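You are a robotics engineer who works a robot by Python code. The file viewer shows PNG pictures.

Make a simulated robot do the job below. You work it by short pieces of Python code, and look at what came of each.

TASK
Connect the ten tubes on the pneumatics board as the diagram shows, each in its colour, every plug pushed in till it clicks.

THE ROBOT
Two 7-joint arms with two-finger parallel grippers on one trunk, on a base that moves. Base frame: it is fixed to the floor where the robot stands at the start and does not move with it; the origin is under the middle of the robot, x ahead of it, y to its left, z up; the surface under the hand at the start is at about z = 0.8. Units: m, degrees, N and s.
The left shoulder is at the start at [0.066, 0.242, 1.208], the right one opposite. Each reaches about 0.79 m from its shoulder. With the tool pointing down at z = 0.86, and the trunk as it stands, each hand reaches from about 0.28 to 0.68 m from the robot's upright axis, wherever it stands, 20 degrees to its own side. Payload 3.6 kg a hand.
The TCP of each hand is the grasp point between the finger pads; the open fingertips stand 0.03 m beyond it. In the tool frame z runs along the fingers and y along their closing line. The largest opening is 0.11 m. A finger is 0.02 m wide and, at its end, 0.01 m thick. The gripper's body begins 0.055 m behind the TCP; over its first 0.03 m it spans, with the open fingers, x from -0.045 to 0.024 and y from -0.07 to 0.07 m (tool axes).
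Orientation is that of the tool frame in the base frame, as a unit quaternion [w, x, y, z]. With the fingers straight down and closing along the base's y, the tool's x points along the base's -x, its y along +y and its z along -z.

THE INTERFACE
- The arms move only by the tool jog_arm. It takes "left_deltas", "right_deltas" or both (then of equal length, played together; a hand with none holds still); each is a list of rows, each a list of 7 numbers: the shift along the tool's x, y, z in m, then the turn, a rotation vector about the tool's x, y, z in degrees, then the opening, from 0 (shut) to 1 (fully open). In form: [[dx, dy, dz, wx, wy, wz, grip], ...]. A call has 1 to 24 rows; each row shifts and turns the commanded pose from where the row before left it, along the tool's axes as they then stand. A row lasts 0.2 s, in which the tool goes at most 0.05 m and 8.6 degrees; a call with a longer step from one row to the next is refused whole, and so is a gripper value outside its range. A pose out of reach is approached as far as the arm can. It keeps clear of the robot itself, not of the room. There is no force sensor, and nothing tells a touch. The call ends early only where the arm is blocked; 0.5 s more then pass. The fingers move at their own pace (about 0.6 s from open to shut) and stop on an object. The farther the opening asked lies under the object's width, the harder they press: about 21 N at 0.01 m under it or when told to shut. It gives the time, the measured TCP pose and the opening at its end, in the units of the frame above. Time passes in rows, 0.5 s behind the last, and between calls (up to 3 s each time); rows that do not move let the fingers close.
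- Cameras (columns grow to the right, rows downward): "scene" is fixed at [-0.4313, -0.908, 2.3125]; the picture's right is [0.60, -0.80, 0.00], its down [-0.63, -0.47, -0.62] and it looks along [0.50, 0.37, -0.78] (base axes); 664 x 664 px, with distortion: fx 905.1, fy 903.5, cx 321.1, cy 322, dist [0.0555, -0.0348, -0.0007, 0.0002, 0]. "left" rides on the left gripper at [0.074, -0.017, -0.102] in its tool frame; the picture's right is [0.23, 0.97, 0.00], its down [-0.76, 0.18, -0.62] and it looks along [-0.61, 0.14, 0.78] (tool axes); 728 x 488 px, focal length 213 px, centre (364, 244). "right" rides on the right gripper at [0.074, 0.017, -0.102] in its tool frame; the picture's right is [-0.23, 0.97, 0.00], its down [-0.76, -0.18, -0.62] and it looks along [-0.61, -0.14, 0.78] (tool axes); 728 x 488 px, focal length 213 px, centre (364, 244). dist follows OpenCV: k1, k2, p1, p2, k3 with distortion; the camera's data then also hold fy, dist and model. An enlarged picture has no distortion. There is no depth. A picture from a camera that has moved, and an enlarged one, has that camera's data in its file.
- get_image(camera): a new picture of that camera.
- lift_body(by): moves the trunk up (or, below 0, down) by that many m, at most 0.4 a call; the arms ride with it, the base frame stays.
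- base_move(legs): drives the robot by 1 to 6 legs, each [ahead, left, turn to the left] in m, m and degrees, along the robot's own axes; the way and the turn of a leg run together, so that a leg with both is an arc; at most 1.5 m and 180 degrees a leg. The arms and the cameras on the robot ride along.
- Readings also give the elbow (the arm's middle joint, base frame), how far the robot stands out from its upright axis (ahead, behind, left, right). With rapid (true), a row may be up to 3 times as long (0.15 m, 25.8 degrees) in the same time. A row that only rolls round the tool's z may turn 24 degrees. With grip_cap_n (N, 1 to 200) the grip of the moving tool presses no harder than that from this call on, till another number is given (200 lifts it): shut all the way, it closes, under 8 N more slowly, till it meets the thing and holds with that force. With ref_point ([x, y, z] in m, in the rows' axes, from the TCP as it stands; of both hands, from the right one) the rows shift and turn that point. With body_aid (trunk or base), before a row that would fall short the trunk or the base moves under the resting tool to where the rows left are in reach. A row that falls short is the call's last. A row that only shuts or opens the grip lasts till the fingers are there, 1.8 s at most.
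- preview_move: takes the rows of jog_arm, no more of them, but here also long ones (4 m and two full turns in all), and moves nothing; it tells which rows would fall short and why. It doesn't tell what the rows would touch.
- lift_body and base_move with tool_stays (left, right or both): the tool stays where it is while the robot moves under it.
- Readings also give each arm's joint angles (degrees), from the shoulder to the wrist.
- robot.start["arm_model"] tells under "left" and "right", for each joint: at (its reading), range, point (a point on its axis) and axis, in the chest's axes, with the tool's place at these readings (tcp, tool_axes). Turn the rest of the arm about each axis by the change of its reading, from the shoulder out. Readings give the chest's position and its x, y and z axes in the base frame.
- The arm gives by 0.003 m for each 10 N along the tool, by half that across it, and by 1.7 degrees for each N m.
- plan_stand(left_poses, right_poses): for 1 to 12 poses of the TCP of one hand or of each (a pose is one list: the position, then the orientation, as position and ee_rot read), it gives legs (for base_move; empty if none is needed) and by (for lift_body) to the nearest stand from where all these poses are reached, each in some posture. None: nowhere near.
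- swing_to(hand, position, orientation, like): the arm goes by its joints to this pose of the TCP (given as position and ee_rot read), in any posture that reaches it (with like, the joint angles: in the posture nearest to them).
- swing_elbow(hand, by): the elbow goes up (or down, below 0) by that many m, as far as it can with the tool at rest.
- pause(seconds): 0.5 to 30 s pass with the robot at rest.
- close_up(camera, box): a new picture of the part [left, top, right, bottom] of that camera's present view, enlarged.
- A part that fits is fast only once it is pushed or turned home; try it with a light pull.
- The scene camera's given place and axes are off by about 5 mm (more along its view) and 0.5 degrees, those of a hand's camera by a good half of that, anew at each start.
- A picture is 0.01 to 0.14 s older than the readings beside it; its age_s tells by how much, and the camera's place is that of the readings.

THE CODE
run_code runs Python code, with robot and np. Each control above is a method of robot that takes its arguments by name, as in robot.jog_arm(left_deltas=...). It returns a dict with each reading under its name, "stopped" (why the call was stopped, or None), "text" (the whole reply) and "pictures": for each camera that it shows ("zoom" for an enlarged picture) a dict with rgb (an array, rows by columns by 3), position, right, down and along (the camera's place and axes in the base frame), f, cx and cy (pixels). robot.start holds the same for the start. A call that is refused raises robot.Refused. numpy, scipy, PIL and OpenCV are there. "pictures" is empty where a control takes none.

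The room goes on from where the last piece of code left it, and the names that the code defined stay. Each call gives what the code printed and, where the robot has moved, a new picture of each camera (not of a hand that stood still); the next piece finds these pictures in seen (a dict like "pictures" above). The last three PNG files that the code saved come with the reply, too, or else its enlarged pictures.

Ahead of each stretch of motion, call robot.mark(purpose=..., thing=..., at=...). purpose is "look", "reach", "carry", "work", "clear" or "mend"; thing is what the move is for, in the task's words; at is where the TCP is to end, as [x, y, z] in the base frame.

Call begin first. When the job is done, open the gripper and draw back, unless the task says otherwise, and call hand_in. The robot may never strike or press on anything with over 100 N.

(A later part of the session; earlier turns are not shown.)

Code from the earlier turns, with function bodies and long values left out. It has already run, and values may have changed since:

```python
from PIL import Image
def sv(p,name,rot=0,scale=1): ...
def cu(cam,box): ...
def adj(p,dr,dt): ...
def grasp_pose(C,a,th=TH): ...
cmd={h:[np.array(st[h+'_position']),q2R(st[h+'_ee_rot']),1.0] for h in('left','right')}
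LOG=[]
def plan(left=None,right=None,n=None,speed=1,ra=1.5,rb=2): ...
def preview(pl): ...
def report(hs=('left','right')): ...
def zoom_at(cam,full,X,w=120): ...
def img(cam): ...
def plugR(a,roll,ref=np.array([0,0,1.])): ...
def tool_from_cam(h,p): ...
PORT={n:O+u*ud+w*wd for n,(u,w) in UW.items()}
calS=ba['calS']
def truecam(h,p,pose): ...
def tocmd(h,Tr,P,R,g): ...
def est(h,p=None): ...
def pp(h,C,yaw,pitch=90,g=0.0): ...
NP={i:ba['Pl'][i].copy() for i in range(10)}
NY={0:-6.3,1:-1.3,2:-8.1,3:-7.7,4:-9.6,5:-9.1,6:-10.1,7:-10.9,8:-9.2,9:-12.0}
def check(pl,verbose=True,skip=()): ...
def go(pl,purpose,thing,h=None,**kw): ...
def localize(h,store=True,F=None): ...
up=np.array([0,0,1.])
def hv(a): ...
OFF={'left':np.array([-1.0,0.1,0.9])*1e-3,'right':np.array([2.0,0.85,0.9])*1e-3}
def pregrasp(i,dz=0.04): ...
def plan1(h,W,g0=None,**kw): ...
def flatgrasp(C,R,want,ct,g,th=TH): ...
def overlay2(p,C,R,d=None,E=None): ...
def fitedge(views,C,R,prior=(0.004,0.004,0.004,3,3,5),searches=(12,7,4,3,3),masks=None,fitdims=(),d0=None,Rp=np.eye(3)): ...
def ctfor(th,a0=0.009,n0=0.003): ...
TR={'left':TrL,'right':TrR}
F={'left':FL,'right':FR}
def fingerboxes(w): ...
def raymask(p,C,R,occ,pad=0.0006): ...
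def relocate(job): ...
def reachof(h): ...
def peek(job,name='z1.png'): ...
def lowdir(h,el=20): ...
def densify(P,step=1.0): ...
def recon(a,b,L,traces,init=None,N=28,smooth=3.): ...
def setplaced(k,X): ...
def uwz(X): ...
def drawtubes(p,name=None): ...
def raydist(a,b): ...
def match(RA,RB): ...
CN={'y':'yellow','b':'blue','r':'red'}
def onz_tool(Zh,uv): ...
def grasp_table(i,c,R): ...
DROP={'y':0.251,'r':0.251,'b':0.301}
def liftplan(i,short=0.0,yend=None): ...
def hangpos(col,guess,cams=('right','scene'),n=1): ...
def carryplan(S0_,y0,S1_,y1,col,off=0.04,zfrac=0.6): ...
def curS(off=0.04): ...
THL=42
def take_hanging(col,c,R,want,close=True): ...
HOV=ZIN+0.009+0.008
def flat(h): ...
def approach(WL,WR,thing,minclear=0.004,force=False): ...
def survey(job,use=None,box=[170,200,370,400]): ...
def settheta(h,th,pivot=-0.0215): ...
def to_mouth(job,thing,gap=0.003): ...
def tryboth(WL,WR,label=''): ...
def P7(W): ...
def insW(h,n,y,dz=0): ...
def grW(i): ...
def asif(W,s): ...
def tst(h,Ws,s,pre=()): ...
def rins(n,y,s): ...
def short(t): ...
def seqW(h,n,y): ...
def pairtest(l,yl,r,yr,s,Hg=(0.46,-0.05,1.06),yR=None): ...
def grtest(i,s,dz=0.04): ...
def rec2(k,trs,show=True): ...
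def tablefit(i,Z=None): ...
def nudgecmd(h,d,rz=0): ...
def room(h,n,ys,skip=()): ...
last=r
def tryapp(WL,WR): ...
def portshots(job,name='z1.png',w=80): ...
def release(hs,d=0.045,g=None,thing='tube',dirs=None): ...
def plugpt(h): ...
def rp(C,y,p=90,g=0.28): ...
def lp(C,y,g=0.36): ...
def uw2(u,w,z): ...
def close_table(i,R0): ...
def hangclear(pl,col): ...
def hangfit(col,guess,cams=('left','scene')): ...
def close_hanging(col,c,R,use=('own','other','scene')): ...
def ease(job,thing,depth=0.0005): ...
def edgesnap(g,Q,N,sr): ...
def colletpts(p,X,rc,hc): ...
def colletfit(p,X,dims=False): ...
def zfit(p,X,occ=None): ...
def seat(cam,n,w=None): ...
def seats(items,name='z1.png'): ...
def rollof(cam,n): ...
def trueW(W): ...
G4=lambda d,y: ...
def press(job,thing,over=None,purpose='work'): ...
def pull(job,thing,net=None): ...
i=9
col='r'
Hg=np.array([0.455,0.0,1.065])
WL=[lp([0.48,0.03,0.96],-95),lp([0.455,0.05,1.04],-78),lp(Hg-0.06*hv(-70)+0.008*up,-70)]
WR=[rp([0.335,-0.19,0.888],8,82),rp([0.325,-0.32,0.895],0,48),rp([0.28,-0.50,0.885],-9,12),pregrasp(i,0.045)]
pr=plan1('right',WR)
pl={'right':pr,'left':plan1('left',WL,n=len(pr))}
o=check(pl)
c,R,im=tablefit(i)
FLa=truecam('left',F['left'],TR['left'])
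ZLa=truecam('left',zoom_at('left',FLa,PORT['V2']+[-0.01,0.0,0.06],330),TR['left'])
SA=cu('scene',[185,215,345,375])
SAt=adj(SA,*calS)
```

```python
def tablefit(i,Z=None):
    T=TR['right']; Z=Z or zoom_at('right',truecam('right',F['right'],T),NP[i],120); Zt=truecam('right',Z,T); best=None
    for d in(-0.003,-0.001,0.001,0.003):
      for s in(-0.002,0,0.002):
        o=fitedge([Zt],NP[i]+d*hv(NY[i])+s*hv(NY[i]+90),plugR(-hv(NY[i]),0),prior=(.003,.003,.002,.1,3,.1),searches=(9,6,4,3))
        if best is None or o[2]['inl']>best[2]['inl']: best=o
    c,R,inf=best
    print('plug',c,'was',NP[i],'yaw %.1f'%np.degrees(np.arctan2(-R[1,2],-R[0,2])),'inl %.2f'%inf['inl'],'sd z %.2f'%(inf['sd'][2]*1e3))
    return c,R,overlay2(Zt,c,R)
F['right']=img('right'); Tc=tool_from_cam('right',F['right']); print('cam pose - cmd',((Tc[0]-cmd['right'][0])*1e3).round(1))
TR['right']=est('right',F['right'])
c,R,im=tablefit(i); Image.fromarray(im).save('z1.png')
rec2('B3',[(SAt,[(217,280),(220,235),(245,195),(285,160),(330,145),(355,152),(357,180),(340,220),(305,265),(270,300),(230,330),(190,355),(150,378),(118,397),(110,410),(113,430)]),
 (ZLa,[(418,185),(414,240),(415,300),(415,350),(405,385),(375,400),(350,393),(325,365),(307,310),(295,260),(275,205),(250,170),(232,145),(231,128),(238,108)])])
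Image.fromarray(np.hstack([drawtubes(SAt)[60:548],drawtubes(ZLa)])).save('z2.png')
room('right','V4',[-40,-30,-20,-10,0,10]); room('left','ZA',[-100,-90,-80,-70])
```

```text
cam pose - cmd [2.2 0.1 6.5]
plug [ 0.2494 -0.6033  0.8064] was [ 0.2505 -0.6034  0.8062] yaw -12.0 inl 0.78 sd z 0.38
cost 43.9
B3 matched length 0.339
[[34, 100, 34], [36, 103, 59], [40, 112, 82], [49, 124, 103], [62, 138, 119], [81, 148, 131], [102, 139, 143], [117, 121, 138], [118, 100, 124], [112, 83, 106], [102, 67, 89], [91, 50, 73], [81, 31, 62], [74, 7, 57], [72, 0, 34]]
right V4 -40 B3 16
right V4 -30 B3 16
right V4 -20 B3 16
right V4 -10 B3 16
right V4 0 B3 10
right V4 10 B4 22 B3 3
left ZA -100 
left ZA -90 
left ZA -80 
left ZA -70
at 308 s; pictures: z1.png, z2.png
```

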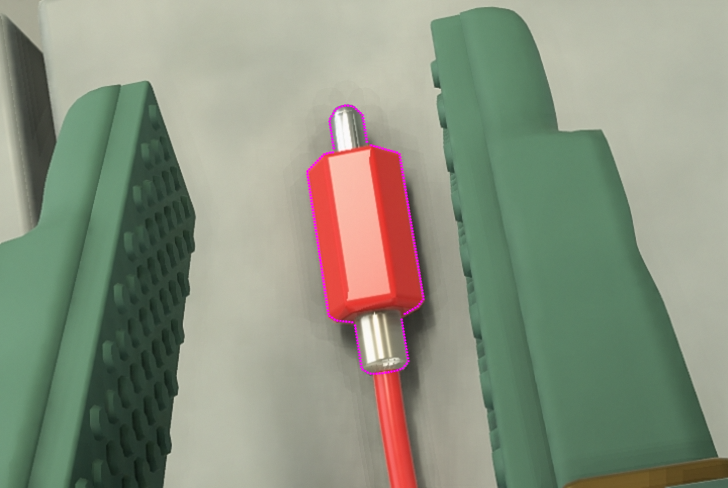

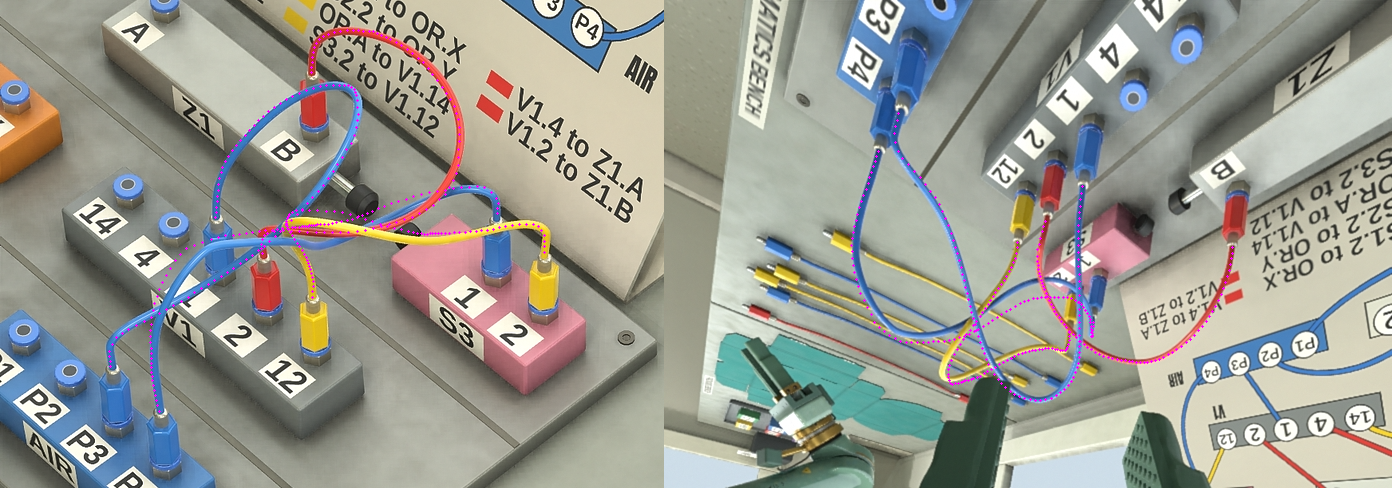

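```python
print(LOG[-1][0]['text'])
a=R[:,2].copy(); a[2]=0; a/=np.linalg.norm(a); Pg,Rg=grasp_pose(c+0.0044*up,a)
go(plan(right=[tocmd('right',TR['right'],Pg,Rg,0.27)],speed=0.45),'reach','red tube, near plug')
P,Rm=est('right'); print('fingertip below axis by readings',(0.8063-(P+Rm@[-.01,0,.03])[2])*1e3, (P-Pg)*1e3)
```

```text
time_s: 307.7
left_position: [0.43, 0.0705, 1.0928]
left_ee_rot: [0.293, 0.538, 0.764, -0.205]
left_width: 0.0394
left_joint angles: [87.3, 53.8, -72.4, 110.9, 118.4, -71.0, 3.2]
left_elbow: [0.2066, 0.4065, 1.1802]
right_position: [0.2712, -0.6078, 0.8776]
right_ee_rot: [-0.42, 0.093, 0.902, 0.045]
right_width: 0.0313
right_joint angles: [85.1, 57.9, -119.7, 51.3, 161.5, -133.0, 49.0]
right_elbow: [0.1822, -0.5603, 1.1532]
left joints allow a turn about the tool's z of: [190.0, -220.0]
right joints allow a turn about the tool's z of: [120.0, -240.0]
trunk travel left (down, up): [-0.323, 0.44]
robot x, y, heading: [-0.0681, -0.0698, 0.3]
stands out: [0.543, 0.327, 0.549, 0.631]
chest position: [-0.0203, -0.0713, 1.2099]
chest axes: [[0.9918, 0.0028, -0.1274], [-0.0028, 1.0, 0.0001], [0.1274, 0.0002, 0.9919]]
4 rows; every row is in reach
t 309.0 rows 4
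right P [ 0.267 -0.608  0.828] meas-cmd mm [ 1.84 -0.59  1.92] rot [-0.01  0.13  0.18] w 0.0308 q [  74   52 -114   41  158 -129   42]
fingertip below axis by readings 5.394862233905395 [-0.2687  0.0503 -4.5042]
at 309 s; pictures: scene, right
```

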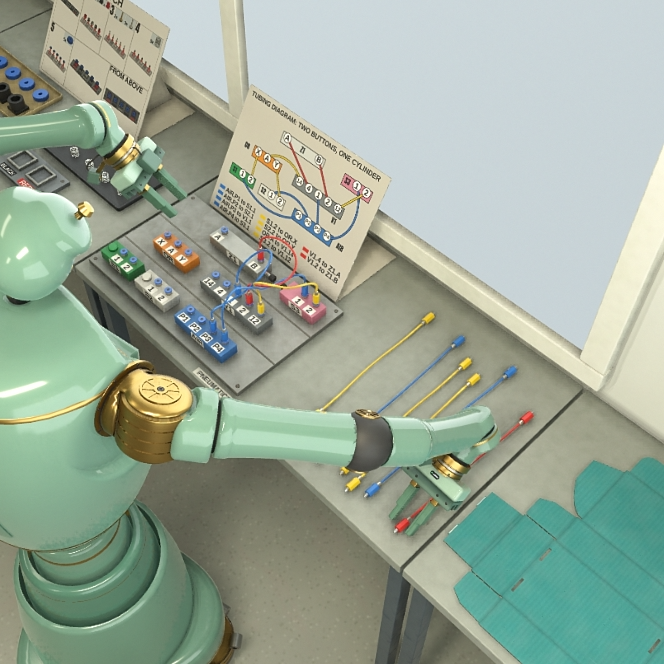

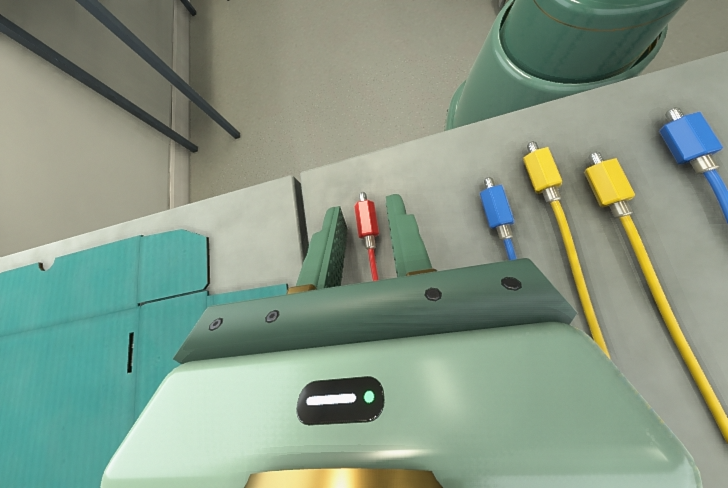

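```python
close_table(i,Rg.T@R)
assert 0.0115<last['right_width']<0.015
pl,Sx,ye=liftplan(i); o=check(pl); print(Sx,ye)
go(pl,'carry','red tube')
```

```text
open: c [-4.12 -0.32 27.46] theta 40.1 side 0.2 roll 2.2 inl 0.84 fingertip below axis 6.1 mm by picture, 5.4 by readings
width 0.0138 lowered 0
 hand-hand [637, 630, 626, 623, 622, 622, 622, 623, 625, 627, 632, 637, 639, 639, 641, 643, 644, 646, 648, 650, 650]
  right tubes 402 403 402 403 403 404 406 408 410 412 416 424 428 426 428 430 431 433 435 437 438
  right wrist dist 0.483..0.571
[ 0.6072 -0.6801  1.0685] -12.131659440208267
21 rows; every row is in reach
t 314.1 rows 21
right P [ 0.5576 -0.6667  1.0874] meas-cmd mm [5.36 2.44 1.51] rot [-0.11  0.05  0.36] w 0.0138 q [ 99  66 -87  60 101 -64  25]
at 314 s; pictures: scene, right, z1.png
```

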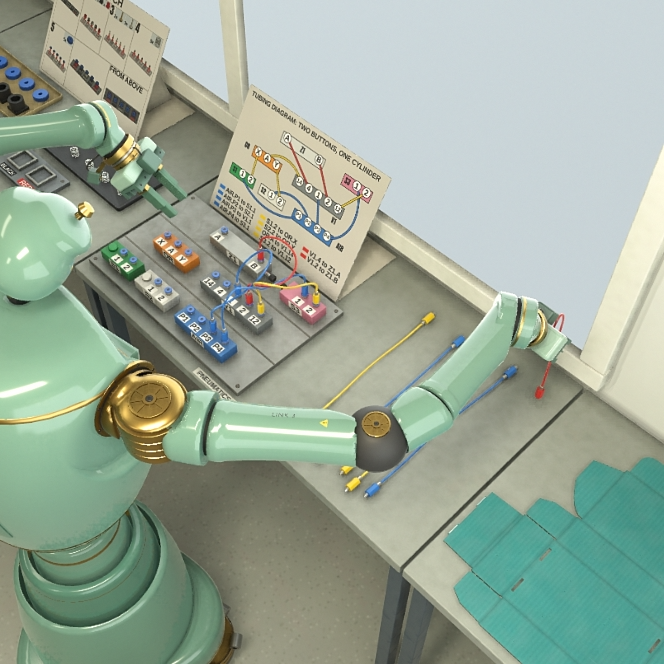

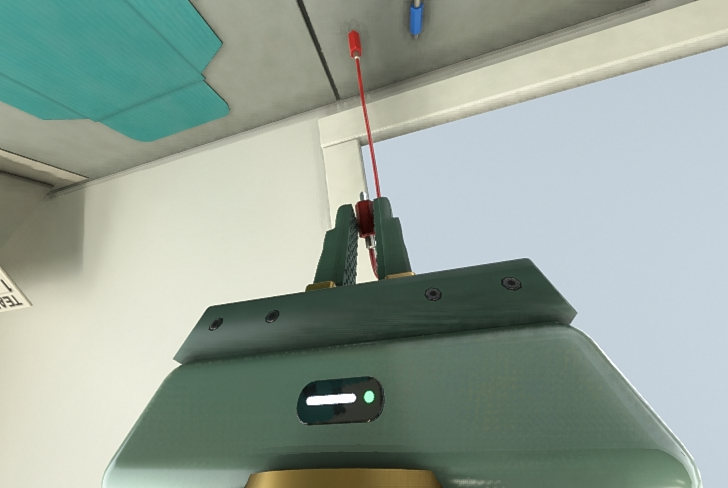

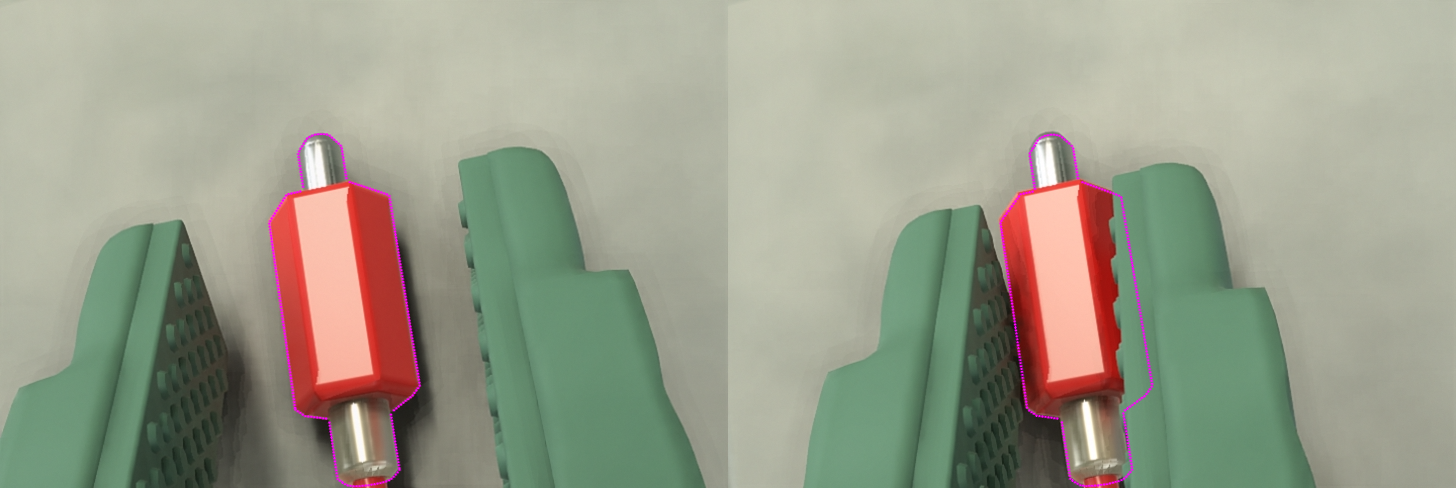

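```python
def carry_to(Hg,yR,col,cams=('left','right')):
    S0_,y0=curS(); pl=carryplan(S0_,y0,Hg+DROP[col]*up,yR,col); o=check(pl); hc=hangclear(pl,col)
    assert hc>0.03 and min(x[0] for x in o)>0.05
    go(pl,'carry',CN[col]+' tube')
    for h in cmd: F[h]=img(h); TR[h]=est(h,F[h])
carry_to(Hg,72,col)
X=hangpos(col,Hg,cams=('left','right'),n=3); sv(cu('left',[300,150,460,257]),'z1.png')
```

```text
n 23 hanging plug clearance [458, 454, 442, 423, 396, 362, 324, 290, 260, 232, 202, 165, 130, 97, 75, 48, 47, 68, 85, 97, 105, 109, 109]
 hand-hand [651, 649, 643, 632, 615, 593, 569, 548, 528, 499, 471, 437, 401, 364, 328, 292, 258, 229, 208, 193, 182, 177, 177]
  right tubes 438 439 437 433 422 405 390 381 377 376 369 357 343 328 318 312 310 309 311 314 316 317 317
  right wrist dist 0.466..0.546
23 rows; every row is in reach
t 320.5 rows 23
right P [ 0.4376 -0.0561  1.3329] meas-cmd mm [ 1.41  2.91 -0.49] rot [ 0.   -0.05  0.06] w 0.0138 q [121  20 -73  78 141 -93  23]
[0.4513 0.0057 1.0657] 4.6
[0.449  0.0027 1.0668] 0.2
[0.4493 0.0028 1.0668] 0.4
at 322 s; pictures: scene, right, z1.png
```

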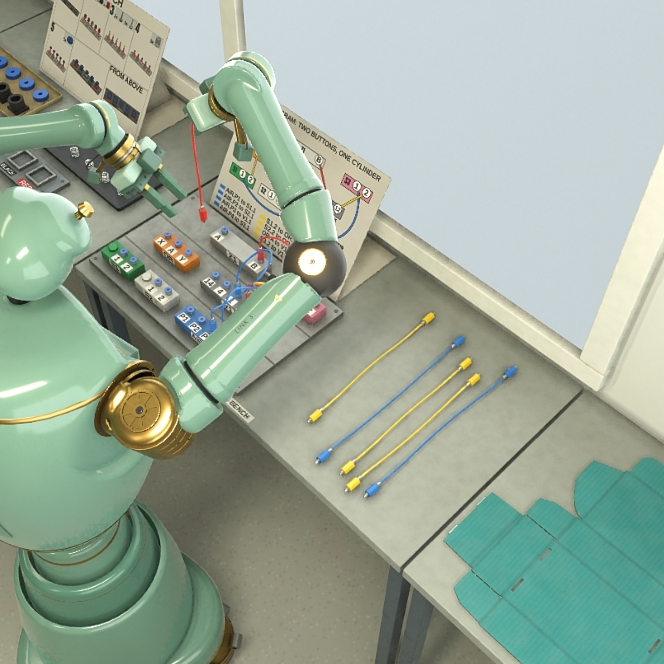

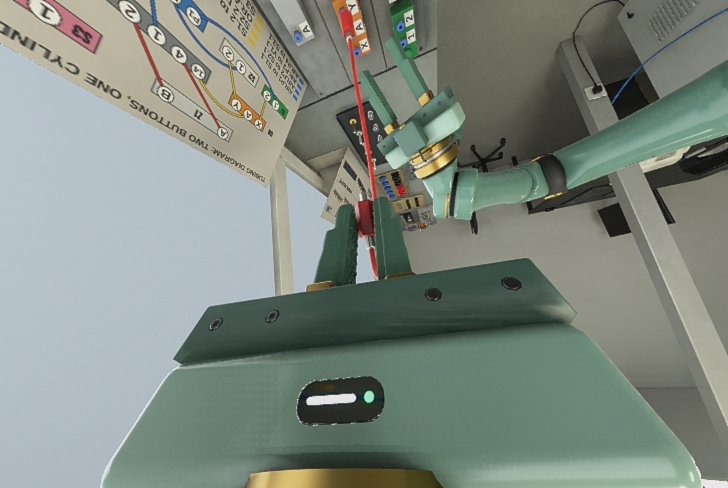

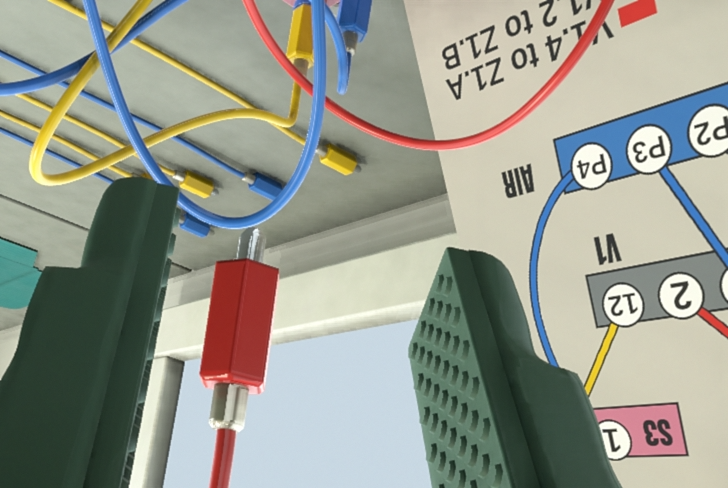

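```python
for h in cmd: F[h]=img(h); TR[h]=est(h,F[h])
X=hangpos(col,X[-1],cams=('left','right'),n=2)
Ch,Rh,im=hangfit(col,X[-1],cams=('left','right','scene')); Image.fromarray(im).save('z1.png')
print(flatgrasp(Ch,Rh,-70,ctfor(THL),0.33,THL)[1])
```

```text
[0.4492 0.0029 1.0667] 0.4
[0.4492 0.0028 1.0667] 0.5
hang [0.4499 0.0029 1.0686] axis [-0.0181 -0.0203 -0.9996] ray misses [0.5 0.5 0.3] inl 0.46 corner heading 56
-63.51187592443998
at 322 s; pictures: z1.png
```

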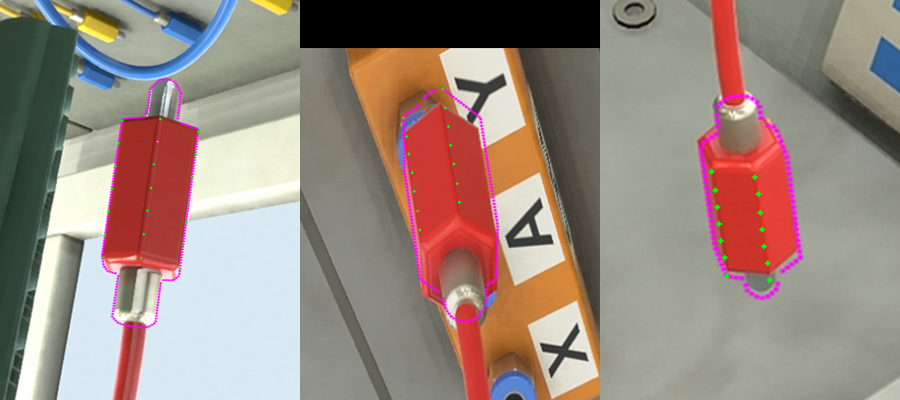

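```python
G,hd=take_hanging(col,Ch,Rh,-70); im=close_hanging(col,Ch,Rh); flat('left'); Image.fromarray(im).save('z1.png'); report()
job={'left':'ZA','right':'V4'}; thing='red tube V1.4 to Z1.A'
yl,yr=-71,-12
WL=[pp('left',[0.52,0.055,1.045],-68),pp('left',[0.57,0.09,0.99],-71),pp('left',PORT['ZA']+[-0.003,0.002,0.07],yl),pp('left',PORT['ZA']+HOV*up,yl)]
WR=[pp('right',[0.445,-0.025,1.21],40),pp('right',[0.458,-0.005,1.08],3),pp('right',PORT['V4']+[-0.006,0.012,0.095],yr+1),pp('right',PORT['V4']+HOV*up,yr)]
pl=tryapp(WL,WR)
```

```text
heading -64
tubes 0.13 hands 0.128
5 rows; every row is in reach
in tool [ 2.1  1.4 24.8] off [ 0.3  1.4 -0.5] ray miss 1.3
width 0.012
left c [ 1.08 -0.21 23.88] theta 41.7 side 0.6 roll 32.6 was c [ 2.09  0.   24.79] theta 42.1 side 0.0 roll 30.0 inl 0.58 n 211 tip moved [-1.1   0.01 -0.83]
left P [0.4429 0.0163 1.0865] meas-cmd mm [-0.07 -2.83 -0.03] rot [-0.16  0.23 -0.52] w 0.012 q [ 89  46 -75 110 108 -68  18]
right P [ 0.4375 -0.0563  1.3328] meas-cmd mm [ 1.31  2.71 -0.59] rot [ 0.   -0.05  0.06] w 0.0138 q [121  20 -73  78 141 -93  23]
 hand-hand [127, 126, 126, 123, 120, 113, 110, 106, 104, 102, 101, 101, 104, 105, 99, 98, 99, 99]
  left tubes 131 131 131 132 135 138 142 146 145 139 132 123 115 105 90 79 72 69
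  left wrist dist 0.396..0.578
  right tubes 312 297 277 257 236 216 198 182 168 152 131 102 76 53 33 23 17 16
  right wrist dist 0.414..0.498
 span/dz/devL/devR 47/242/-38/6 58/228/-48/0 73/211/-56/-1 88/194/-60/0 102/177/-63/3 113/160/-65/8 122/146/-65/13 129/134/-66/19 135/123/-66/25 141/111/-67/30 146/95/-67/36 151/75/-69/40 154/56/-70/44 156/37/-70/47 156/20/-70/49 158/8/-68/51 160/1/-67/53 160/0/-67/53
20 rows; every row is in reach
at 324 s; pictures: scene, left, z1.png
```

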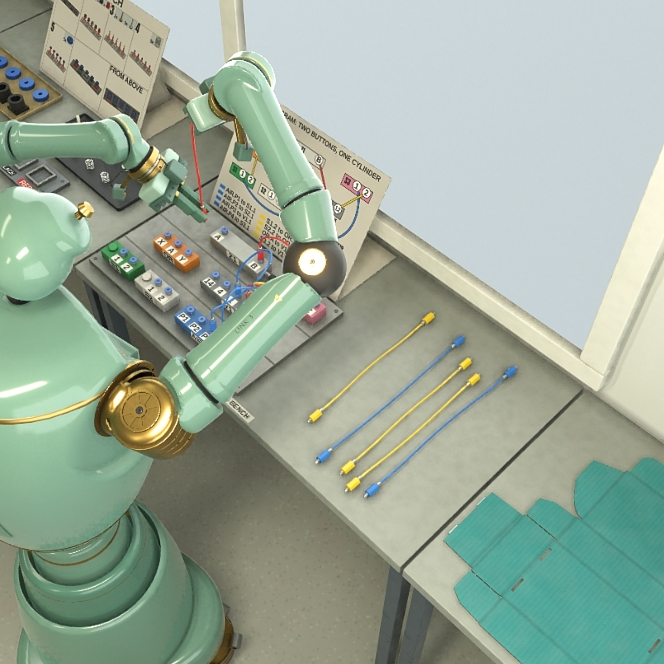

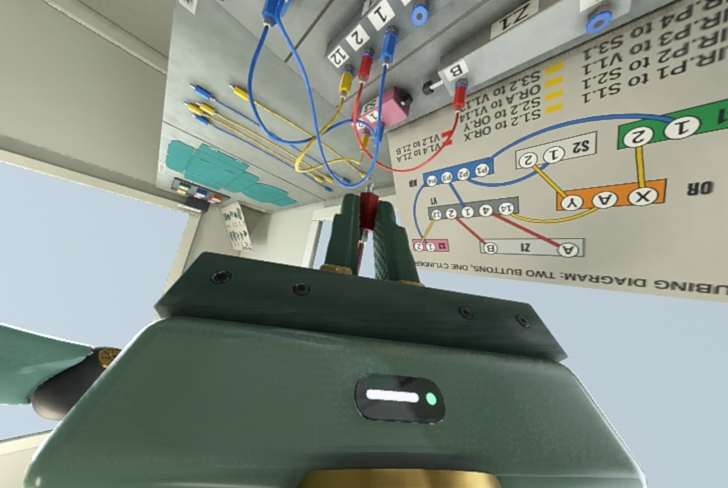

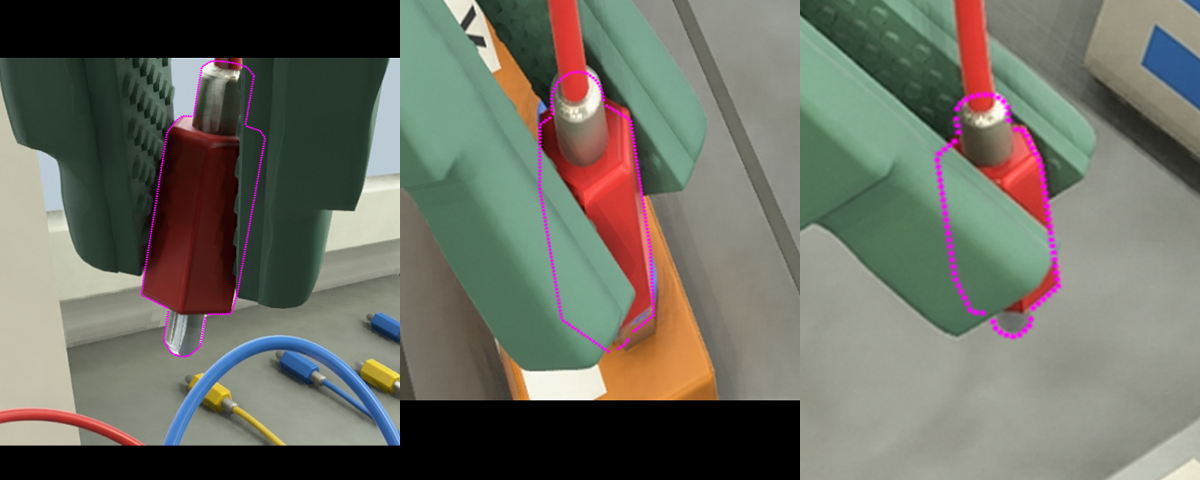

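```python
if approach(WL,WR,thing): survey(job,use={'right':('own','other')})
```

```text
hand-hand [127, 126, 126, 123, 120, 113, 110, 106, 104, 102, 101, 101, 104, 105, 99, 98, 99, 99]
  left tubes 131 131 131 132 135 138 142 146 145 139 132 123 115 105 90 79 72 69
  left wrist dist 0.396..0.578
  right tubes 312 297 277 257 236 216 198 182 168 152 131 102 76 53 33 23 17 16
  right wrist dist 0.414..0.498
 span/dz/devL/devR 47/242/-38/6 58/228/-48/0 73/211/-56/-1 88/194/-60/0 102/177/-63/3 113/160/-65/8 122/146/-65/13 129/134/-66/19 135/123/-66/25 141/111/-67/30 146/95/-67/36 151/75/-69/40 154/56/-70/44 156/37/-70/47 156/20/-70/49 158/8/-68/51 160/1/-67/53 160/0/-67/53
20 rows; every row is in reach
18 rows; every row is in reach
left ports ['Y', 'V14'] res 0.1 shift [ 0.13 -0.12  0.52] [-0.01  0.01  0.05] sd [0.2  0.4  0.39] | true-cmd [ 1.82 -2.23 -0.52] [ 0.17 -0.02 -0.3 ]
right ports ['P2', 'V14', 'V4'] res 0.3 shift [ 0.89 -0.86  0.14] [-0.03 -0.    0.  ] sd [0.07 0.12 0.1 ] | true-cmd [-1.76  0.44  1.58] [-0.19 -0.03  0.61]
left c [ 0.99 -0.17 24.37] theta 41.2 side 0.4 roll 32.4 was c [ 1.08 -0.   23.88] theta 41.7 side 0.0 roll 30.0 inl 0.58 n 243 tip moved [-0.25 -0.03  0.62]
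right c [-4.    0.03 27.73] theta 40.5 side -0.0 roll 0.2 was c [-4.4  0.1 27.7] theta 40.0 side 0.0 roll 0.0 inl 0.66 n 298 tip moved [ 0.56 -0.08 -0.1 ]
left ZA tip offset mm [ 2.33 -1.91  6.44] axis [ 0.0097 -0.0042 -0.9999]
right V4 tip offset mm [-2.19 -0.26  8.32] axis [-0.009  -0.0019 -1.    ]
at 328 s; pictures: scene, right, left, z1.png, z2.png
```

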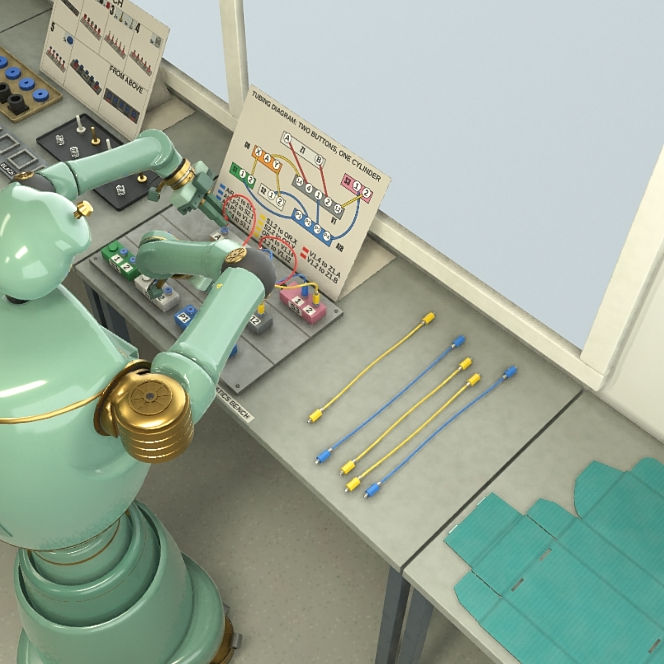

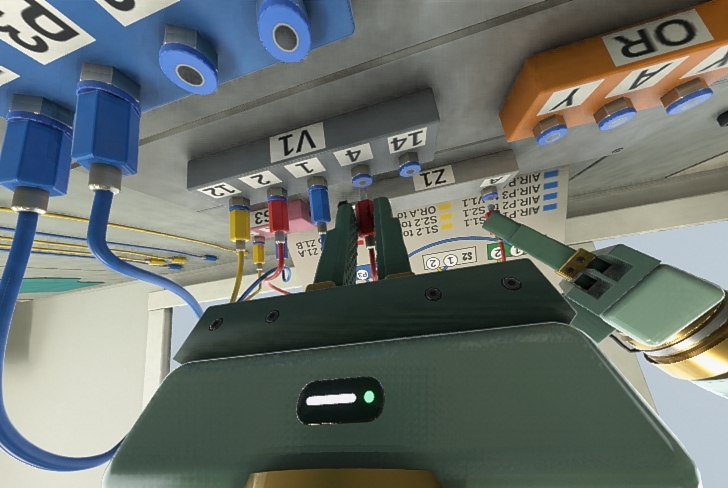

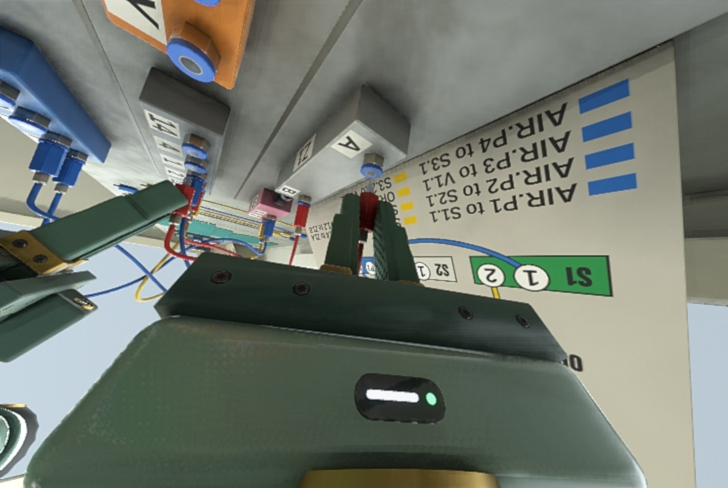

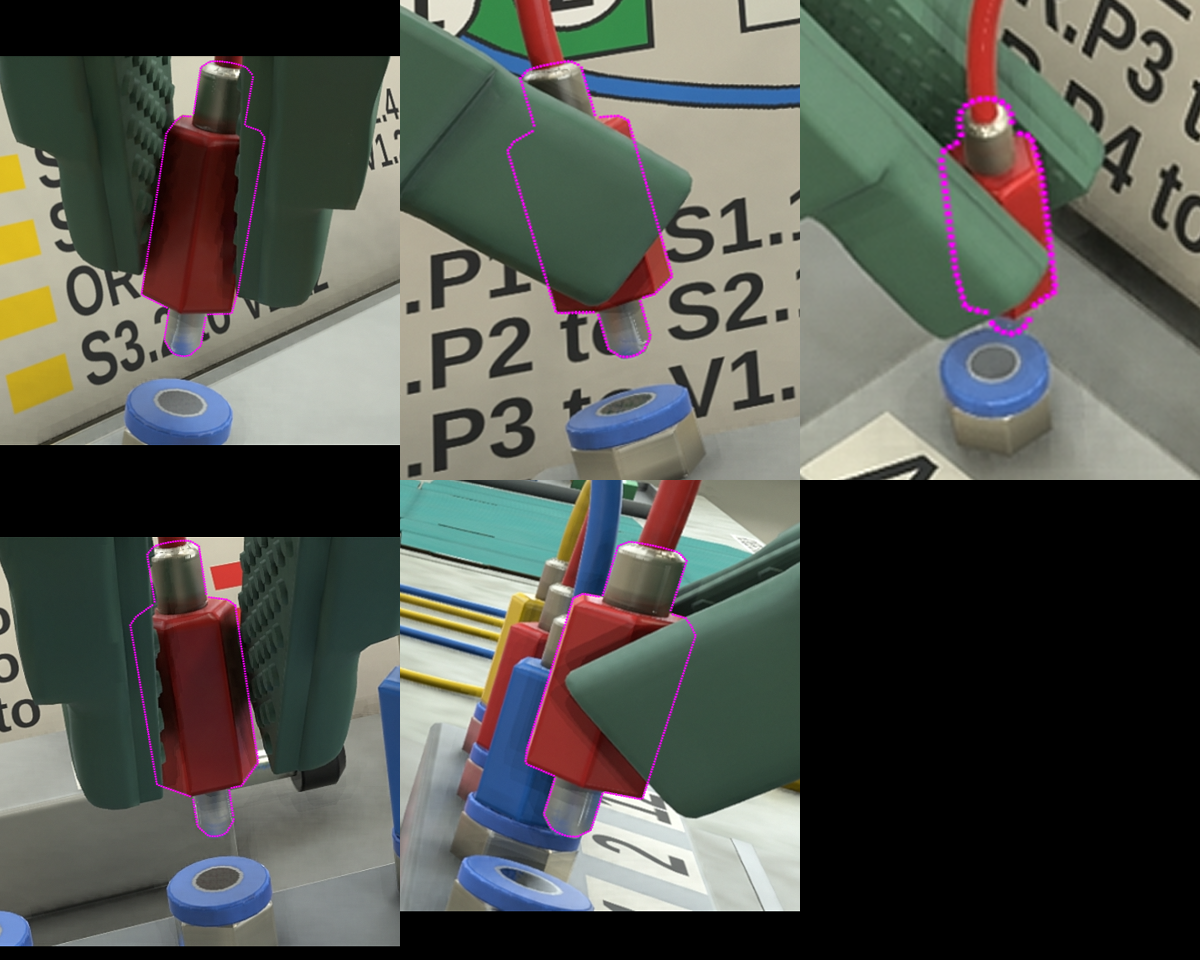

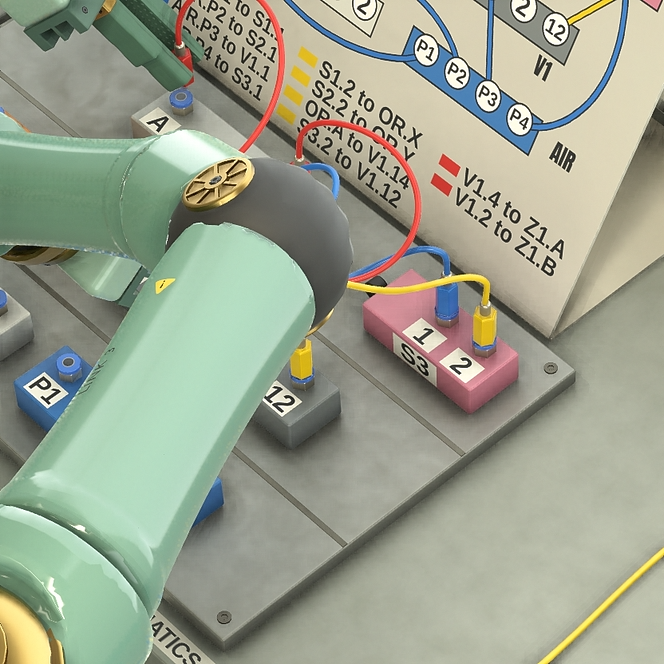

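```python
to_mouth(job,thing,gap=0.002); relocate(job); portshots(job)
```

```text
3 rows; every row is in reach
left ports ['Y', 'V14'] res 0.2 shift [1.15 0.01 0.25] [-0.05  0.   -0.03] sd [0.2  0.43 0.38] | true-cmd [ 1.71 -2.91 -0.36] [-0.07  0.18 -0.34]
right ports ['P2', 'V14', 'Y'] res 0.4 shift [ 1.19 -0.44  0.22] [0.02 0.04 0.06] sd [0.07 0.11 0.11] | true-cmd [-0.28  0.89  0.38] [0.05 0.22 0.51]
left ZA tip offset mm [-0.27 -0.86  2.2 ]
right V4 tip offset mm [1.3  0.58 0.7 ]
at 329 s; pictures: scene, right, left, z1.png
```

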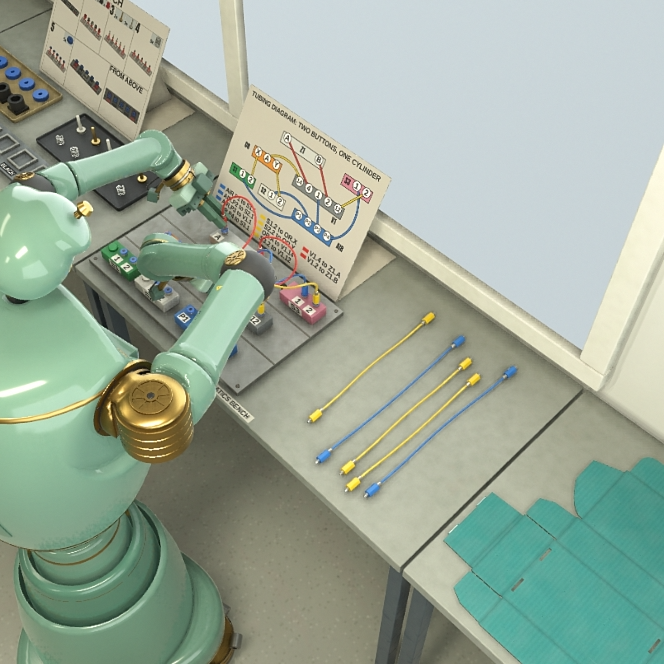

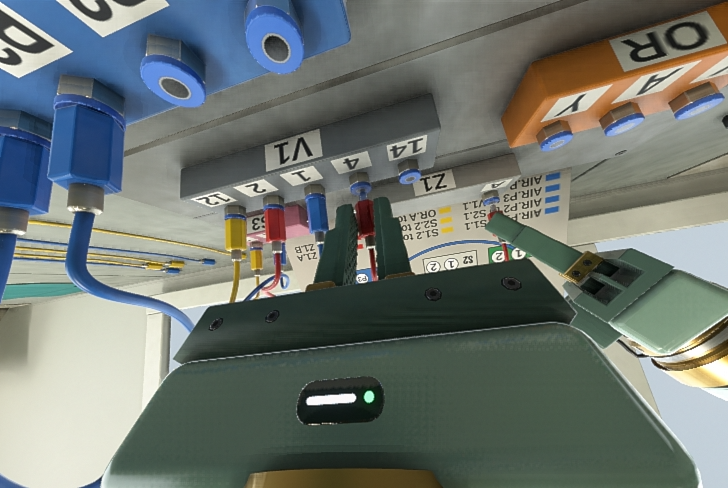

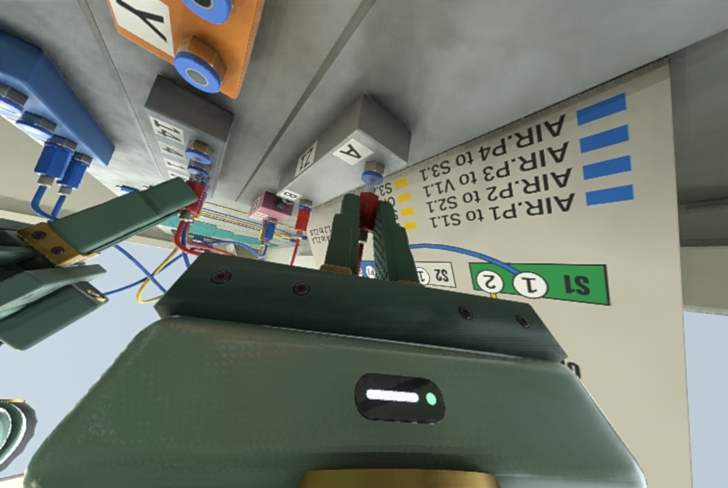

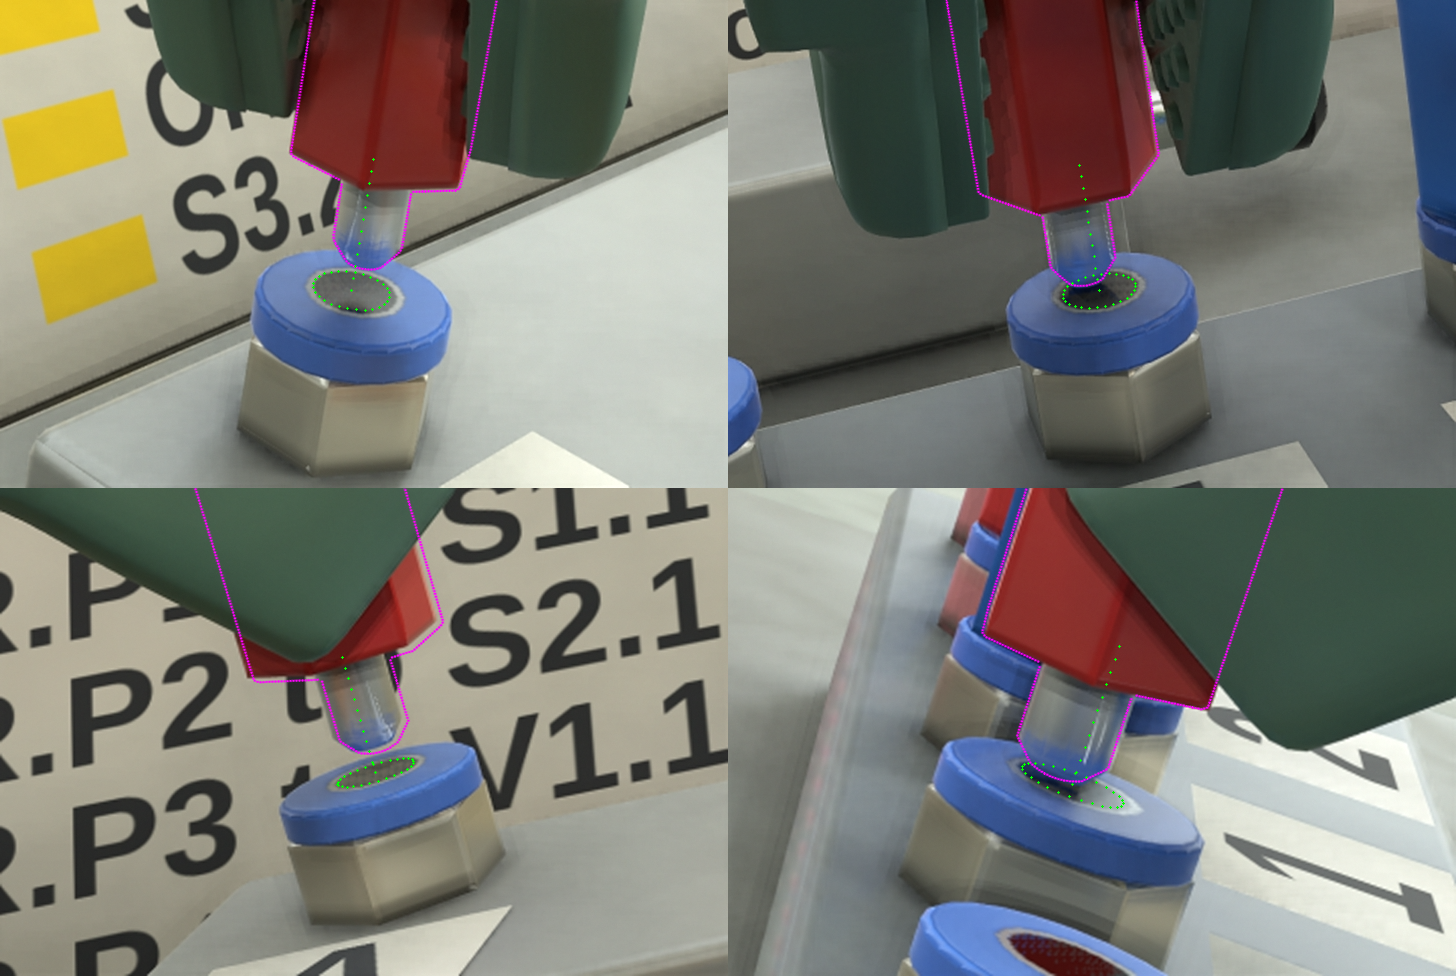

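```python
TR['left']=(TR['left'][0]+[-0.0004,0.0003,0],TR['left'][1])
press(job,thing); relocate(job); portshots(job); seats([('left','ZA'),('right','ZA'),('right','V4'),('left','V4'),('right','V2'),('right','V12'),('right','V1'),('right','P3'),('right','P4'),('left','ZB')],'z2.png')
```

```text
left reach 0.59 over 9.3
right reach 0.55 over 8.8
7 rows; every row is in reach
left ports ['Y'] res 0.1 shift [ 1.   -0.33  0.05] [-0.   -0.01  0.01] sd [0.28 0.78 0.47] | true-cmd [ 0.26 -2.1   7.86] [-0.42 -0.49 -0.1 ]
right ports ['Y'] res 0.1 shift [ 0.42 -0.4   0.64] [ 0.02 -0.01 -0.02] sd [0.81 0.43 0.38] | true-cmd [-2.17  1.23  8.48] [-0.17 -0.99  0.37]
left ZA tip offset mm [-0.19 -0.67 -9.88]
right V4 tip offset mm [-0.09 -0.05 -9.28]
left ZA gap 0.02 mm inl collet 0.93 plug 0.76
right ZA gap -0.20 mm inl collet 0.98 plug 0.46
right V4 gap 0.09 mm inl collet 0.92 plug 0.42
left V4 gap -0.09 mm inl collet 1.00 plug 0.58
right V2 gap 0.43 mm inl collet 0.86 plug 0.64
right V12 gap 0.52 mm inl collet 0.95 plug 0.77
right V1 gap 0.36 mm inl collet 0.91 plug 0.82
right P3 gap -0.32 mm inl collet 0.96 plug 0.19
right P4 gap -0.25 mm inl collet 0.69 plug 0.19
left ZB gap -0.21 mm inl collet 0.97 plug 0.47
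at 331 s; pictures: scene, right, left, z1.png, z2.png
```

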